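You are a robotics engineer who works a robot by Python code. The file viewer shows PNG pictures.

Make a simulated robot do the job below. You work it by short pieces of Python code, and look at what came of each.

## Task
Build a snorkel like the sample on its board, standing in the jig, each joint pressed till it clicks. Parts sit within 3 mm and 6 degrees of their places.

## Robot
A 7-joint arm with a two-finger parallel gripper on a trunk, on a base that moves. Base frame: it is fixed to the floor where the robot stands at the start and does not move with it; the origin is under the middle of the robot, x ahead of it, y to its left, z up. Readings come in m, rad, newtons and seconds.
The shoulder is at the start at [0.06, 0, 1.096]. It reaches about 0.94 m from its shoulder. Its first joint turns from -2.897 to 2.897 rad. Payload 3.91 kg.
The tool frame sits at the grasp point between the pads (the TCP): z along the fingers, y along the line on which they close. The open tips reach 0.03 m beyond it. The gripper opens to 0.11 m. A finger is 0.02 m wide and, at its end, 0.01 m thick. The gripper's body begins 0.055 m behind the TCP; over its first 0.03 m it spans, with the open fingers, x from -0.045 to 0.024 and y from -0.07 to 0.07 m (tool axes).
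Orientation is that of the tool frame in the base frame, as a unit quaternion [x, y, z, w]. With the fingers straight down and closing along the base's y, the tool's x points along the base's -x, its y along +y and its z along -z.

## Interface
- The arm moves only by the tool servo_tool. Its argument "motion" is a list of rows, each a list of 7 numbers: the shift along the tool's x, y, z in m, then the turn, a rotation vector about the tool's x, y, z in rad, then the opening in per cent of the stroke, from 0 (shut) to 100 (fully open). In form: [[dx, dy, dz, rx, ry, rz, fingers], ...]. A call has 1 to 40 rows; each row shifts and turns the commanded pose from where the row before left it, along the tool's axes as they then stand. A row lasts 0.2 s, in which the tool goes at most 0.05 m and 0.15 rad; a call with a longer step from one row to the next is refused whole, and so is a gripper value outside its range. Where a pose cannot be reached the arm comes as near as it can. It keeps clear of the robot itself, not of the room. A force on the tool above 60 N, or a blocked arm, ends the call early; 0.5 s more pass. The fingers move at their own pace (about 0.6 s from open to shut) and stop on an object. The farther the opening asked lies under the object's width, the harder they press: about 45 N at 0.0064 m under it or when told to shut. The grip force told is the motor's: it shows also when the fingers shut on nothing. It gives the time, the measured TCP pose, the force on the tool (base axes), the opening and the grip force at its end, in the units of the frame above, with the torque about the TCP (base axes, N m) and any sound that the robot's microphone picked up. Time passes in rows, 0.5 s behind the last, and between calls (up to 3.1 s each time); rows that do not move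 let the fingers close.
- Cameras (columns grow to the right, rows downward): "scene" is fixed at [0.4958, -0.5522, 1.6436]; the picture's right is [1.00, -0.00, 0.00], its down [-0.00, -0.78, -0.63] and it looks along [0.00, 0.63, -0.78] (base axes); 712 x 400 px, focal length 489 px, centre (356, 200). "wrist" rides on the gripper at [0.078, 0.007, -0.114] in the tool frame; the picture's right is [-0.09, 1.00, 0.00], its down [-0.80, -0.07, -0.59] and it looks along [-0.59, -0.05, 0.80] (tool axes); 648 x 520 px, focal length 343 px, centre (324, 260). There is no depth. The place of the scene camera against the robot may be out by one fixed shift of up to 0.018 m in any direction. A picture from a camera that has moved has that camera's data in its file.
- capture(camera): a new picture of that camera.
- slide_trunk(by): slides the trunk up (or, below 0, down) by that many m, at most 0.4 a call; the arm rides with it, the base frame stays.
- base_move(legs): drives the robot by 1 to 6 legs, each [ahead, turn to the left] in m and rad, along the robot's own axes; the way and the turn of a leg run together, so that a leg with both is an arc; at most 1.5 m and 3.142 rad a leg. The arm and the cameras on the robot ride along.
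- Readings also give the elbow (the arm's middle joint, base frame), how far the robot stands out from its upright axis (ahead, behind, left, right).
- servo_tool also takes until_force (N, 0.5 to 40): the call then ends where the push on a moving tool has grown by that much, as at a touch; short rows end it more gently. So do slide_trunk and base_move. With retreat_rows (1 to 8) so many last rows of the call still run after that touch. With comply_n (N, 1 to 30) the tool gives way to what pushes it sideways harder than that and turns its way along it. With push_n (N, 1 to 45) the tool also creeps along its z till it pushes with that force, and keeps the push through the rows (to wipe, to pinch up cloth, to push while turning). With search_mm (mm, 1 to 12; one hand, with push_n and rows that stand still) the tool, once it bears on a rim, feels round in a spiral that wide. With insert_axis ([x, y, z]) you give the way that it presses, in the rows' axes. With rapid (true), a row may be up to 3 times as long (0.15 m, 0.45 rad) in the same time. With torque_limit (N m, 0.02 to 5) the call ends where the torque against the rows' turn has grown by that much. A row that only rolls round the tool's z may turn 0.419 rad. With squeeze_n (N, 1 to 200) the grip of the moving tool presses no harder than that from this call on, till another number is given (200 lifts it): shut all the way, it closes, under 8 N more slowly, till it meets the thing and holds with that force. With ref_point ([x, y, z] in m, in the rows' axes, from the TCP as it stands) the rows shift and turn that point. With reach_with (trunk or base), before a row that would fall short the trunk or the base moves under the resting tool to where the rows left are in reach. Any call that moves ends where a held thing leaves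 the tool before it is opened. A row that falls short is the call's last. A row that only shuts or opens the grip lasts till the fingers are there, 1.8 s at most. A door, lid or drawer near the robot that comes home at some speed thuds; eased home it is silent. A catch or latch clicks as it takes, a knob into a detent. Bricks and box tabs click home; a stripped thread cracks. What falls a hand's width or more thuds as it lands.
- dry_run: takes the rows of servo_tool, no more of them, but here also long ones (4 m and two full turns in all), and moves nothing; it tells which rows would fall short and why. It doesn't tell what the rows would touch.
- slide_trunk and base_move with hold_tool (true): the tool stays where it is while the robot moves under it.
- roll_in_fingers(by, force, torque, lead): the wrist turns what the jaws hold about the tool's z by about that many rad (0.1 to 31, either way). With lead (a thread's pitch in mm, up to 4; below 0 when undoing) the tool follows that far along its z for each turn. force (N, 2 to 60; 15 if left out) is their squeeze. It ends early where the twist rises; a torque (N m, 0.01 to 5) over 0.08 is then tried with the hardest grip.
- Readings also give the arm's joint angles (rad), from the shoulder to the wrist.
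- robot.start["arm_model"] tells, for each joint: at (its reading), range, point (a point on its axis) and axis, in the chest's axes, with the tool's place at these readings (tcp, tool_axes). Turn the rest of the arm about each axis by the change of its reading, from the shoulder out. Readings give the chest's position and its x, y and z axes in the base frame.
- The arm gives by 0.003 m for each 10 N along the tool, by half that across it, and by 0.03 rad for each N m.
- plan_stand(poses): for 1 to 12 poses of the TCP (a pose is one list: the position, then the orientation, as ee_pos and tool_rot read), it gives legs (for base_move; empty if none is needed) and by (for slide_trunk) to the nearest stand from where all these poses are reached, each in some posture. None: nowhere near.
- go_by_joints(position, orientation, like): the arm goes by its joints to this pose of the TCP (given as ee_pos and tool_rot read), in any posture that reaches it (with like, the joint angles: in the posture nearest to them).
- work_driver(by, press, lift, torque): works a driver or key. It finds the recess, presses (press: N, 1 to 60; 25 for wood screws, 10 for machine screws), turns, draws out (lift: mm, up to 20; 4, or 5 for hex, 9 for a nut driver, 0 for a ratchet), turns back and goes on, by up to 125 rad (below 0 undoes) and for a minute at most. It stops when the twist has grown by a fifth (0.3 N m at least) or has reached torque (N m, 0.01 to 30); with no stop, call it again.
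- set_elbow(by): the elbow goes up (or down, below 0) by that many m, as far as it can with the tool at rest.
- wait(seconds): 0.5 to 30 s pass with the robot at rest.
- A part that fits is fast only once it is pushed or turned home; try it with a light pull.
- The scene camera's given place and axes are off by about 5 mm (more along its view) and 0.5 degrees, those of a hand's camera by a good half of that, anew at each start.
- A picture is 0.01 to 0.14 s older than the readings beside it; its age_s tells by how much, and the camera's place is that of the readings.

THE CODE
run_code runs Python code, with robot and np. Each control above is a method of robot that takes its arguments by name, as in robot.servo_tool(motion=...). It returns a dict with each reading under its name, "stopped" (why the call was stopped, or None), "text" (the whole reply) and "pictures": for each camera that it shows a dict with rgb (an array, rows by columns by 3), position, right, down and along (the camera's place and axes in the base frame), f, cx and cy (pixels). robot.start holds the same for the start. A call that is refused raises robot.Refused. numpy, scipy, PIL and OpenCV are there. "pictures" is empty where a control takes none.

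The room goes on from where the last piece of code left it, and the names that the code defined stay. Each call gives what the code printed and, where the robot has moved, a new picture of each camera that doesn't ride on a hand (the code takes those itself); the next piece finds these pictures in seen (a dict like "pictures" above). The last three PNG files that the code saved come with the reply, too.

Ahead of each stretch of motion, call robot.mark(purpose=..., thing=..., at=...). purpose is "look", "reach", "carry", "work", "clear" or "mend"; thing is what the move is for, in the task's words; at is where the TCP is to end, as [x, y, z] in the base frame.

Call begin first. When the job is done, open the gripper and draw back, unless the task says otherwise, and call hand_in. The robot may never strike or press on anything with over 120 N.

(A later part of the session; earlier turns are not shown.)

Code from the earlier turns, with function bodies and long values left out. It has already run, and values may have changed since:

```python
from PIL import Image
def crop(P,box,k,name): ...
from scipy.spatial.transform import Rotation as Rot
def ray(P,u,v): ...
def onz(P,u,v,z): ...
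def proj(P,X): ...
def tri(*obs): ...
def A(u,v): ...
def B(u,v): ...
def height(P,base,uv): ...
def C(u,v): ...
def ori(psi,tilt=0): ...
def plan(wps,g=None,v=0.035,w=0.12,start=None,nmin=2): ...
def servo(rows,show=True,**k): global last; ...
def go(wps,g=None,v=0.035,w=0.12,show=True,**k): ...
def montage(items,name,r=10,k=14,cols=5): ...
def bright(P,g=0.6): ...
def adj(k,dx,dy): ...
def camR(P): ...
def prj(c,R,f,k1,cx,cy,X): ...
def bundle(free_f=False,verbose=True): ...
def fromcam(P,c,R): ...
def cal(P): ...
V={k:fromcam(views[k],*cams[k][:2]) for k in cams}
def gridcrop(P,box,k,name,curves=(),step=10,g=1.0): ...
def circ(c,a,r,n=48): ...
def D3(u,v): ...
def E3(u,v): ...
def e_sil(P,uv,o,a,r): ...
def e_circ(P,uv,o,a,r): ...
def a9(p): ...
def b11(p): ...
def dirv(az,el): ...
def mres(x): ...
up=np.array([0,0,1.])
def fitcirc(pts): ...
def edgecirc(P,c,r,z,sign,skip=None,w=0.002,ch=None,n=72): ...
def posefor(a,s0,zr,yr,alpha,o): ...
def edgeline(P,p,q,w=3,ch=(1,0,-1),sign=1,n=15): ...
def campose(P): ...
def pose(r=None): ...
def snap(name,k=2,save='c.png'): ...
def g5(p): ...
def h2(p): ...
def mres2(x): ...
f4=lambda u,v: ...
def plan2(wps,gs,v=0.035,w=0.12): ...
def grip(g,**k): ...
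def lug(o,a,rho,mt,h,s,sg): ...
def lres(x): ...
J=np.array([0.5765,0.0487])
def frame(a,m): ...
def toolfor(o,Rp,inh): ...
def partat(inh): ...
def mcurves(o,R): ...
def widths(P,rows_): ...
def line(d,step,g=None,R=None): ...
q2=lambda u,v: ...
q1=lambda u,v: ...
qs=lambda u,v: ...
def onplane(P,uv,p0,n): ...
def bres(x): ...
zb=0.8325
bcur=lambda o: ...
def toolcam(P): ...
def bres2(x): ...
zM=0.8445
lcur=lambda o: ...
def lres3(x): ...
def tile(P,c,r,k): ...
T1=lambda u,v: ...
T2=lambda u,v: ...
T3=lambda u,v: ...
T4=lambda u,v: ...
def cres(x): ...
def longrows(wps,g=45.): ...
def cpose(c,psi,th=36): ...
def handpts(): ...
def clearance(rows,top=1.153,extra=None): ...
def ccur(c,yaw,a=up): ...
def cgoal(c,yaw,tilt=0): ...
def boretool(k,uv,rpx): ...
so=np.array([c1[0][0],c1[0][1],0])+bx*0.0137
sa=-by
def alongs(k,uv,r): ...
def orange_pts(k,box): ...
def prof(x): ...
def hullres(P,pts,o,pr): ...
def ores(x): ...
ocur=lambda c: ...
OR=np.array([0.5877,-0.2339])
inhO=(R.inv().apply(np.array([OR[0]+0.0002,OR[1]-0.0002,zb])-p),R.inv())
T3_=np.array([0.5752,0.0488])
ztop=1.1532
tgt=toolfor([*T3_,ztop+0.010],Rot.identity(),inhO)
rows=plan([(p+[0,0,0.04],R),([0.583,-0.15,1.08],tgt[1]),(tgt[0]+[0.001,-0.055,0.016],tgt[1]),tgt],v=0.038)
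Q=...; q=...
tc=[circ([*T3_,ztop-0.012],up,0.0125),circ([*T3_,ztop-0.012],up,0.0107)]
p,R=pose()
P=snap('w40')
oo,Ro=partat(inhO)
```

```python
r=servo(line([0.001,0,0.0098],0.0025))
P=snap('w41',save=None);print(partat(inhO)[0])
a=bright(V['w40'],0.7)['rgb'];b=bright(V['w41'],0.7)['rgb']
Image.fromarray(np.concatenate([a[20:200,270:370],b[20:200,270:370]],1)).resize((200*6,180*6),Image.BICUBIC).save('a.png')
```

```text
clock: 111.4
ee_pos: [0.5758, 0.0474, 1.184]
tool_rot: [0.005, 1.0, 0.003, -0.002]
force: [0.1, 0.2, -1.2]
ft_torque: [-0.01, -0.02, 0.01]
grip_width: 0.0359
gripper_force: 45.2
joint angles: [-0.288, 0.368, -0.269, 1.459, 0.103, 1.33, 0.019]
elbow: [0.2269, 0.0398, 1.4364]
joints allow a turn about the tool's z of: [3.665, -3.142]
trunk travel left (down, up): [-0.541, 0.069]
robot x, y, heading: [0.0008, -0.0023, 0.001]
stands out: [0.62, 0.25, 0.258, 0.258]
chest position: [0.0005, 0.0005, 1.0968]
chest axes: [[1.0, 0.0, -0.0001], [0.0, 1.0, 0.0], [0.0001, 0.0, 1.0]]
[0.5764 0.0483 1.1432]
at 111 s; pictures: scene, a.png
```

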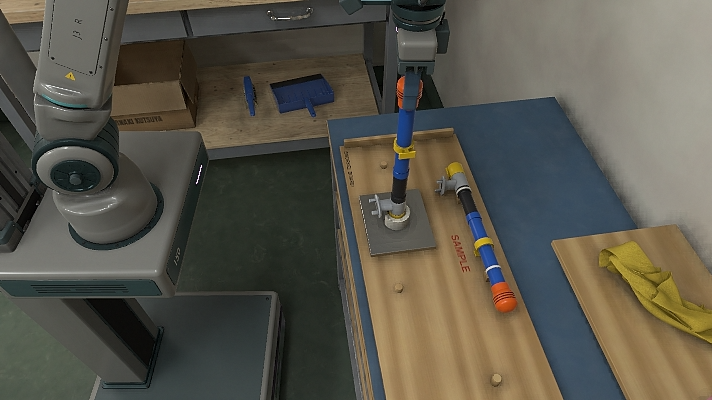

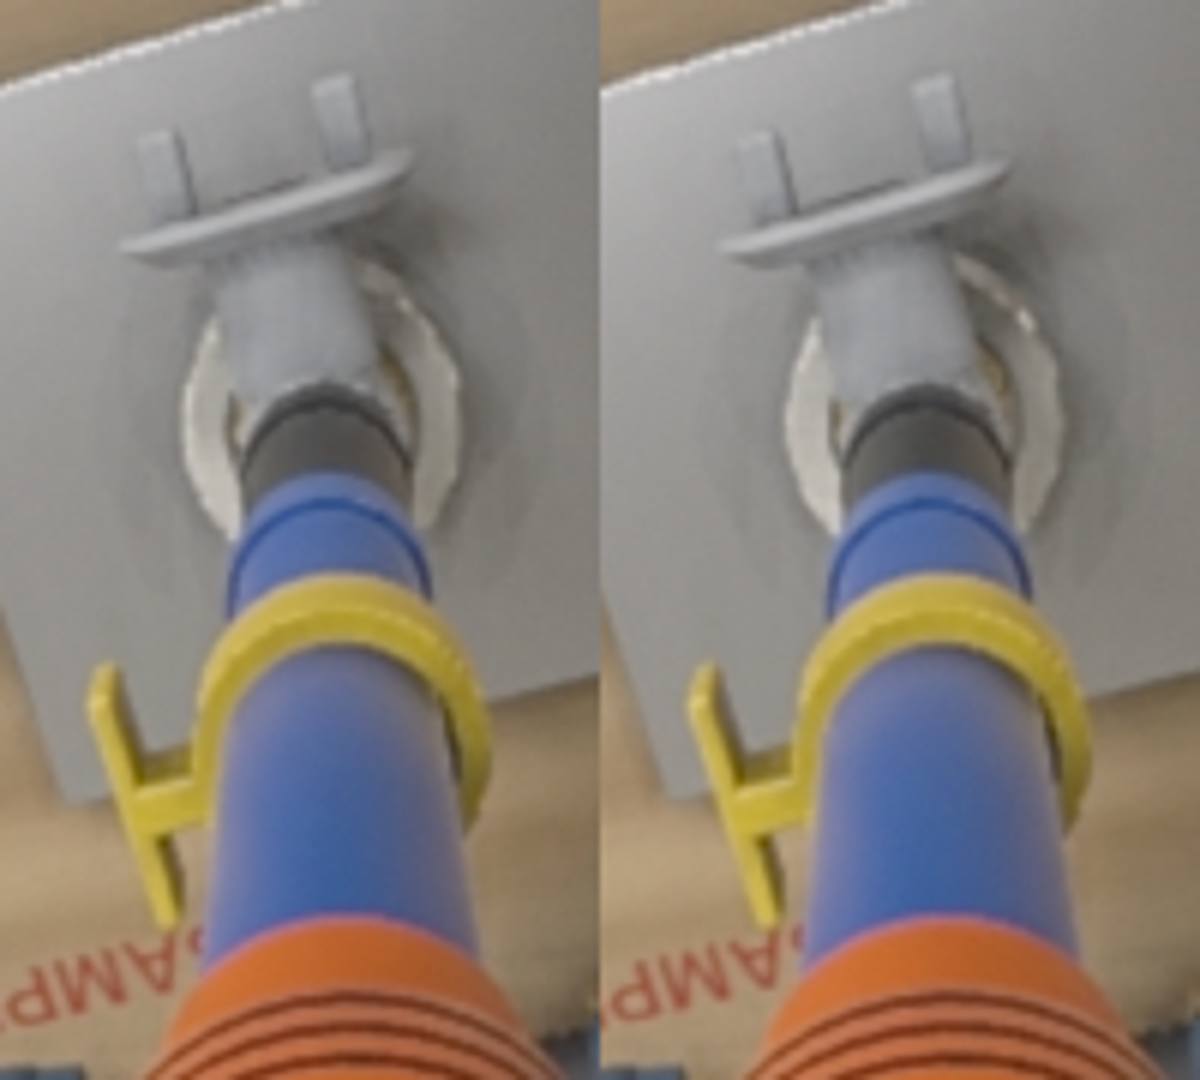

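```python
r=servo(line([0,0.0002,-0.007],0.0014),until_force=4)
snap('w42',save=None);print(partat(inhO)[0]);p,R=pose()
end=np.array([0.46,0.03,1.265])
robot.mark(purpose='clear',thing='snorkel',at=end.tolist())
grip(62,show=False)
servo(plan2([(p+[0,0,0.055],R),(end,ori(180))],[80,100],v=0.03))
P=snap('w43');Sx=cal(robot.capture(camera='scene')['pictures']['scene']);V['s43']=Sx
ax=[(np.array([[*J,0.845],[*J,1.19]]),'red')]
gridcrop(Sx,(350,60,470,240),6,'a.png',ax,g=0.85)
```

```text
clock: 113.2
ee_pos: [0.5754, 0.0484, 1.1824]
tool_rot: [0.005, 1.0, 0.002, -0.001]
force: [-0.4, -0.2, 0.4]
ft_torque: [-0.04, -0.01, 0.0]
grip_width: 0.0359
gripper_force: 44.9
joint angles: [-0.288, 0.372, -0.269, 1.464, 0.103, 1.319, 0.021]
elbow: [0.2284, 0.0418, 1.4381]
joints allow a turn about the tool's z of: [3.665, -3.142]
trunk travel left (down, up): [-0.542, 0.068]
robot x, y, heading: [0.0008, -0.0023, 0.001]
stands out: [0.621, 0.25, 0.258, 0.258]
chest position: [0.0004, 0.0005, 1.0968]
chest axes: [[1.0, 0.0, 0.0], [0.0, 1.0, -0.0001], [0.0, 0.0001, 1.0]]
stopped in row 6: the force on the tool changed by as much as was asked; the commanded pose now lies on the row's line, as far along as the tool got
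[0.576  0.0488 1.1402]
clock: 115.9
ee_pos: [0.4597, 0.0295, 1.2653]
tool_rot: [-0.003, 1.0, -0.003, -0.001]
force: [-0.2, 0.0, -0.5]
ft_torque: [0.0, -0.02, -0.04]
grip_width: 0.1101
gripper_force: 0.1
joint angles: [-0.321, 0.03, -0.255, 1.672, 0.003, 1.443, 0.059]
elbow: [0.1073, 0.0064, 1.4759]
joints allow a turn about the tool's z of: [2.793, -2.967]
trunk travel left (down, up): [-0.542, 0.068]
robot x, y, heading: [0.0008, -0.0023, 0.001]
stands out: [0.504, 0.25, 0.258, 0.258]
chest position: [0.0004, 0.0005, 1.0969]
chest axes: [[1.0, 0.0, 0.0], [0.0, 1.0, -0.0001], [0.0, 0.0001, 1.0]]
at 116 s; pictures: scene, c.png, a.png
```

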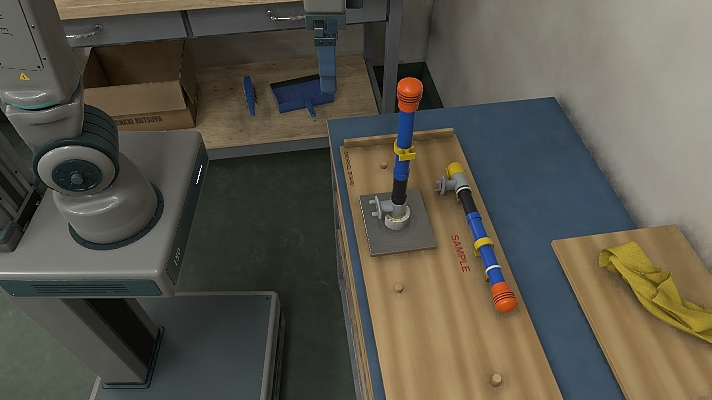

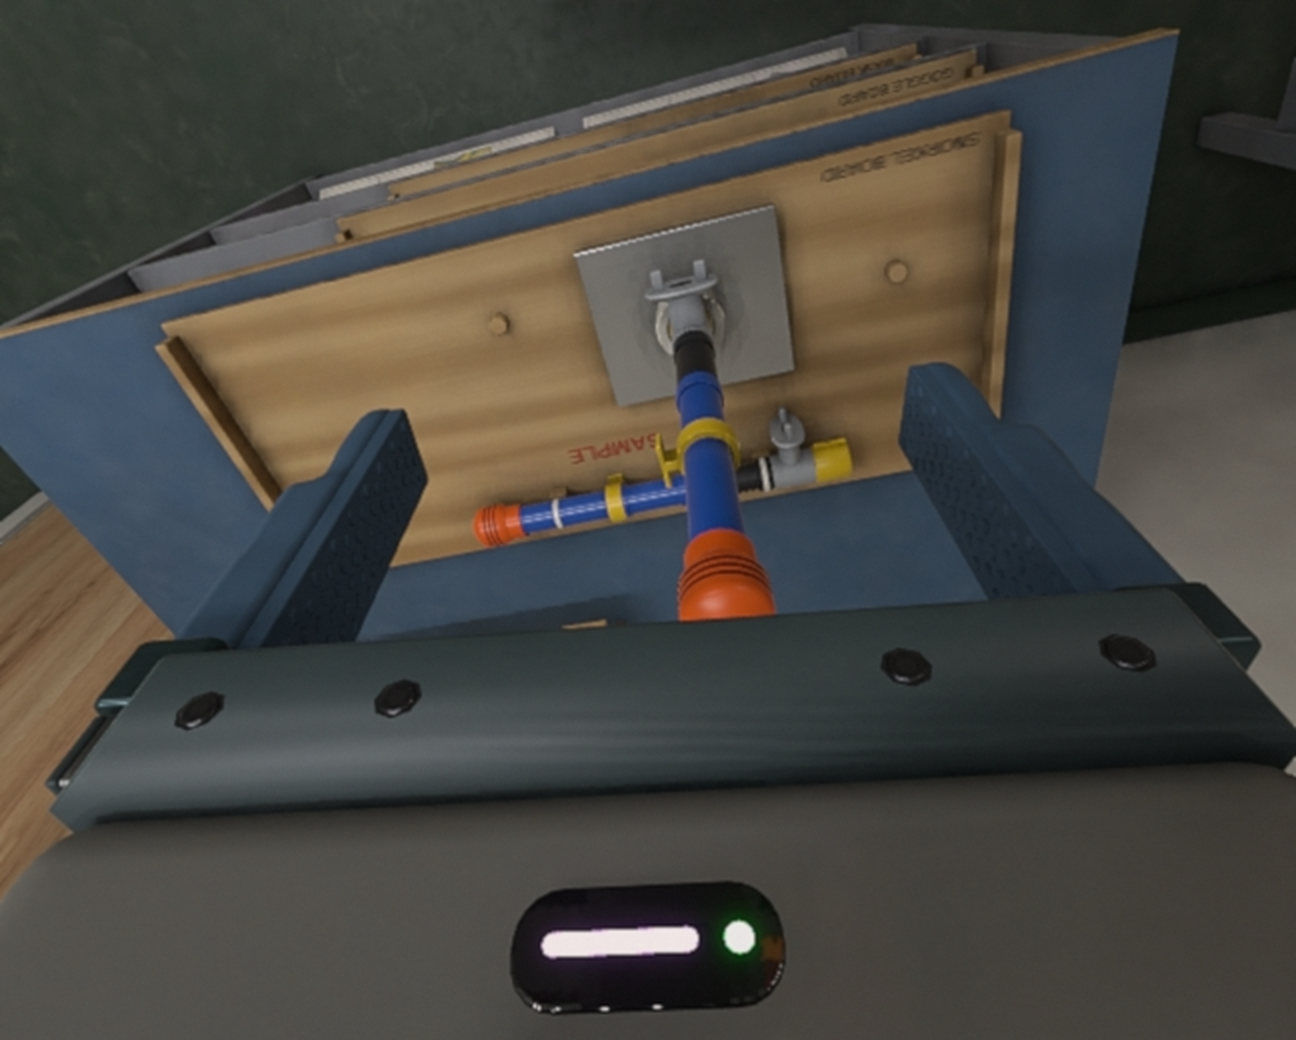

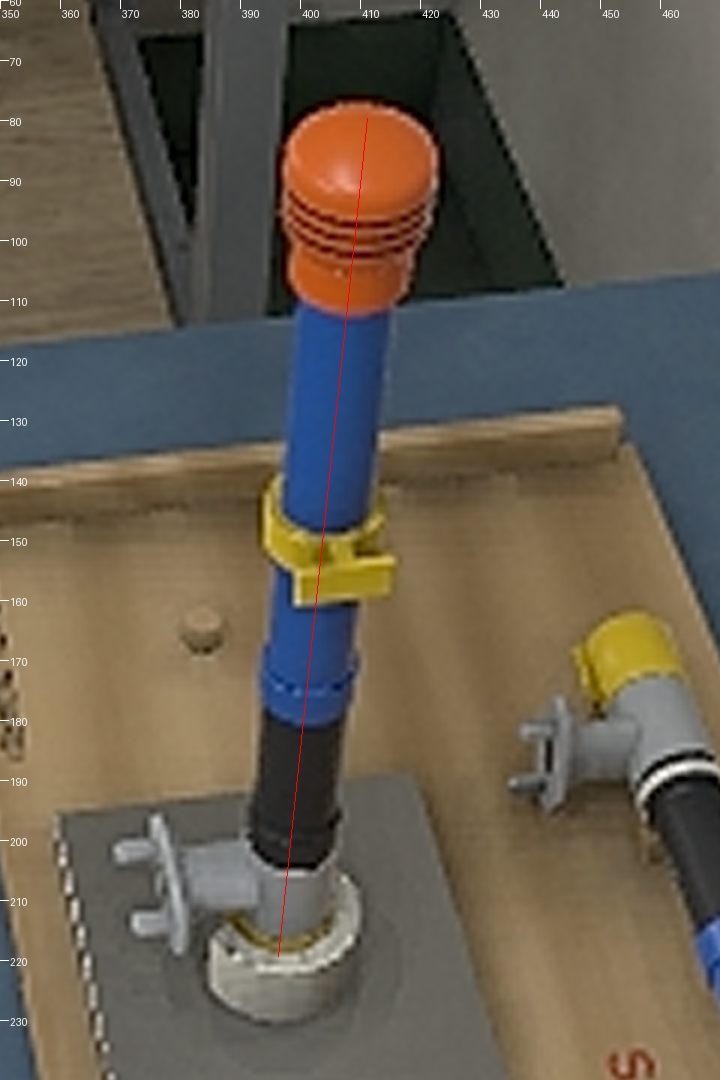

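```python
P=V['w42']
e=edgeline(P,(284.8,139),(295.8,171),w=3,ch=(1,1,-2),sign=0);q=np.array([onz(P,*uv,1.058) for uv in e]);print('tab heading',270+np.degrees(np.arctan(np.polyfit(q[:,0],q[:,1],1)[0])))
cur=[circ([*J,z],up,r) for z,r in[(0.872,0.026),(0.910,0.014),(0.9797,0.0142),(1.0455,0.017),(1.1403,0.0145)]]+ccur([*J,1.0578],np.radians(278.6))+mcurves(np.array([*J,zM]),frame(up,dirv(np.radians(188.6),0)))[4:]
gridcrop(V['w43'],(300,120,410,315),6,'a.png',cur,g=0.8)
# same spacings laid over the sample
s0=so-sa*(1.0455-zM)
cs_=[circ(s0+sa*(z-zM),sa,r) for z,r in[(zM,0.016),(0.910,0.014),(0.9797,0.0142),(1.0455,0.017),(1.0578,0.017),(1.1403,0.0145)]]
gridcrop(V['w29'],(190,70,260,320),5,'b.png',cs_,g=0.8)
print(robot.wait(seconds=1)['text'][:160])
```

```text
tab heading 279.19953497868727
clock: 116.9
ee_pos: [0.4598, 0.0297, 1.2651]
tool_rot: [-0.003, 1.0, -0.002, -0.001]
force: [0.3, 0.3, -0.6]
mean force: [0.18, 0.12, 0.07]
ft_torque: [0.0, 0.
at 117 s; pictures: scene, a.png, b.png
```

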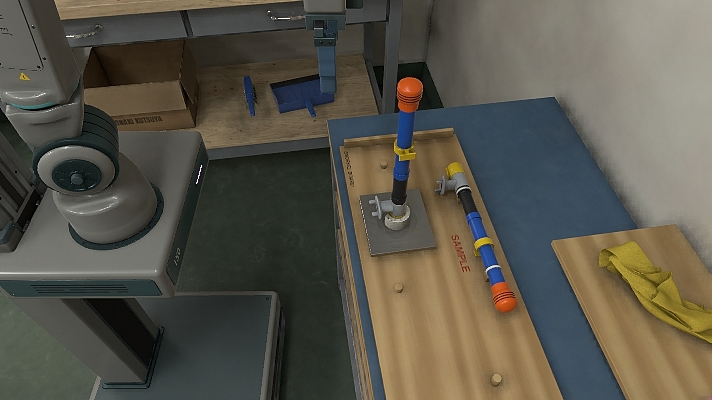

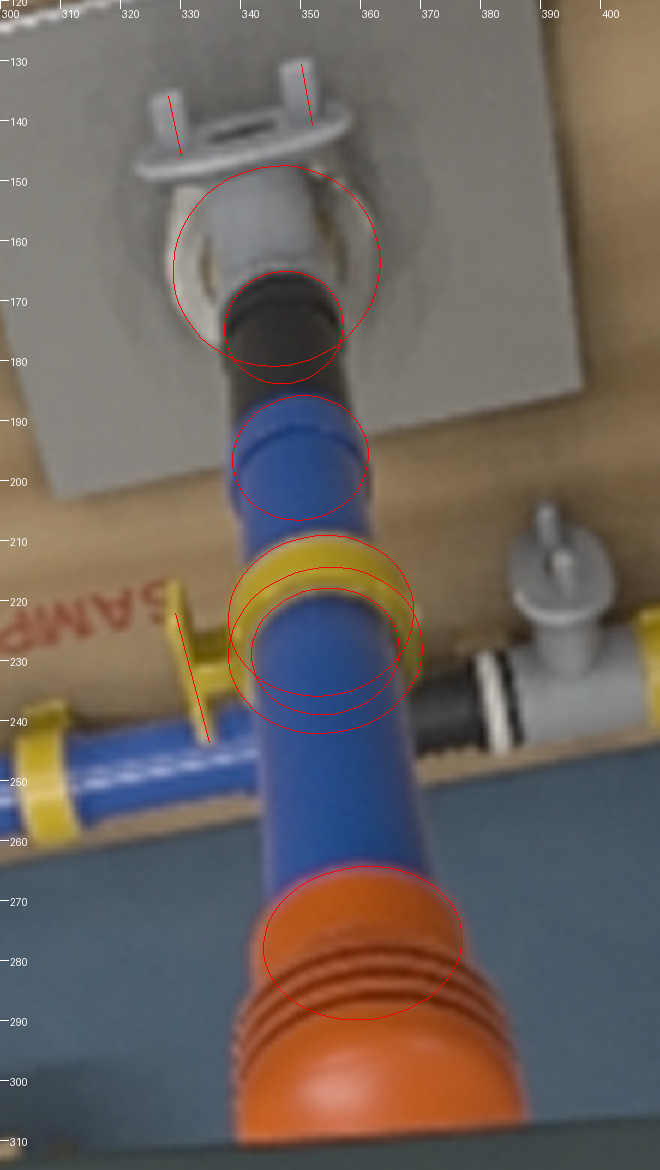

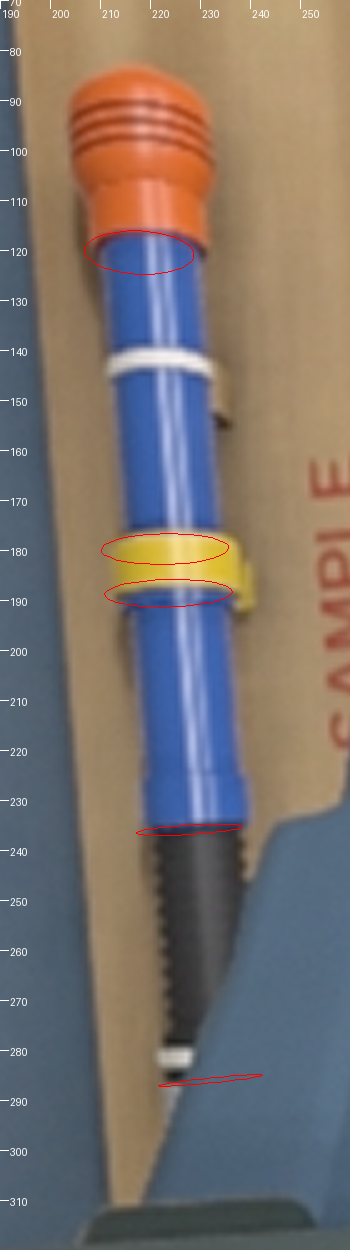

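Request:
hand_in()

```text
Handed in.
```

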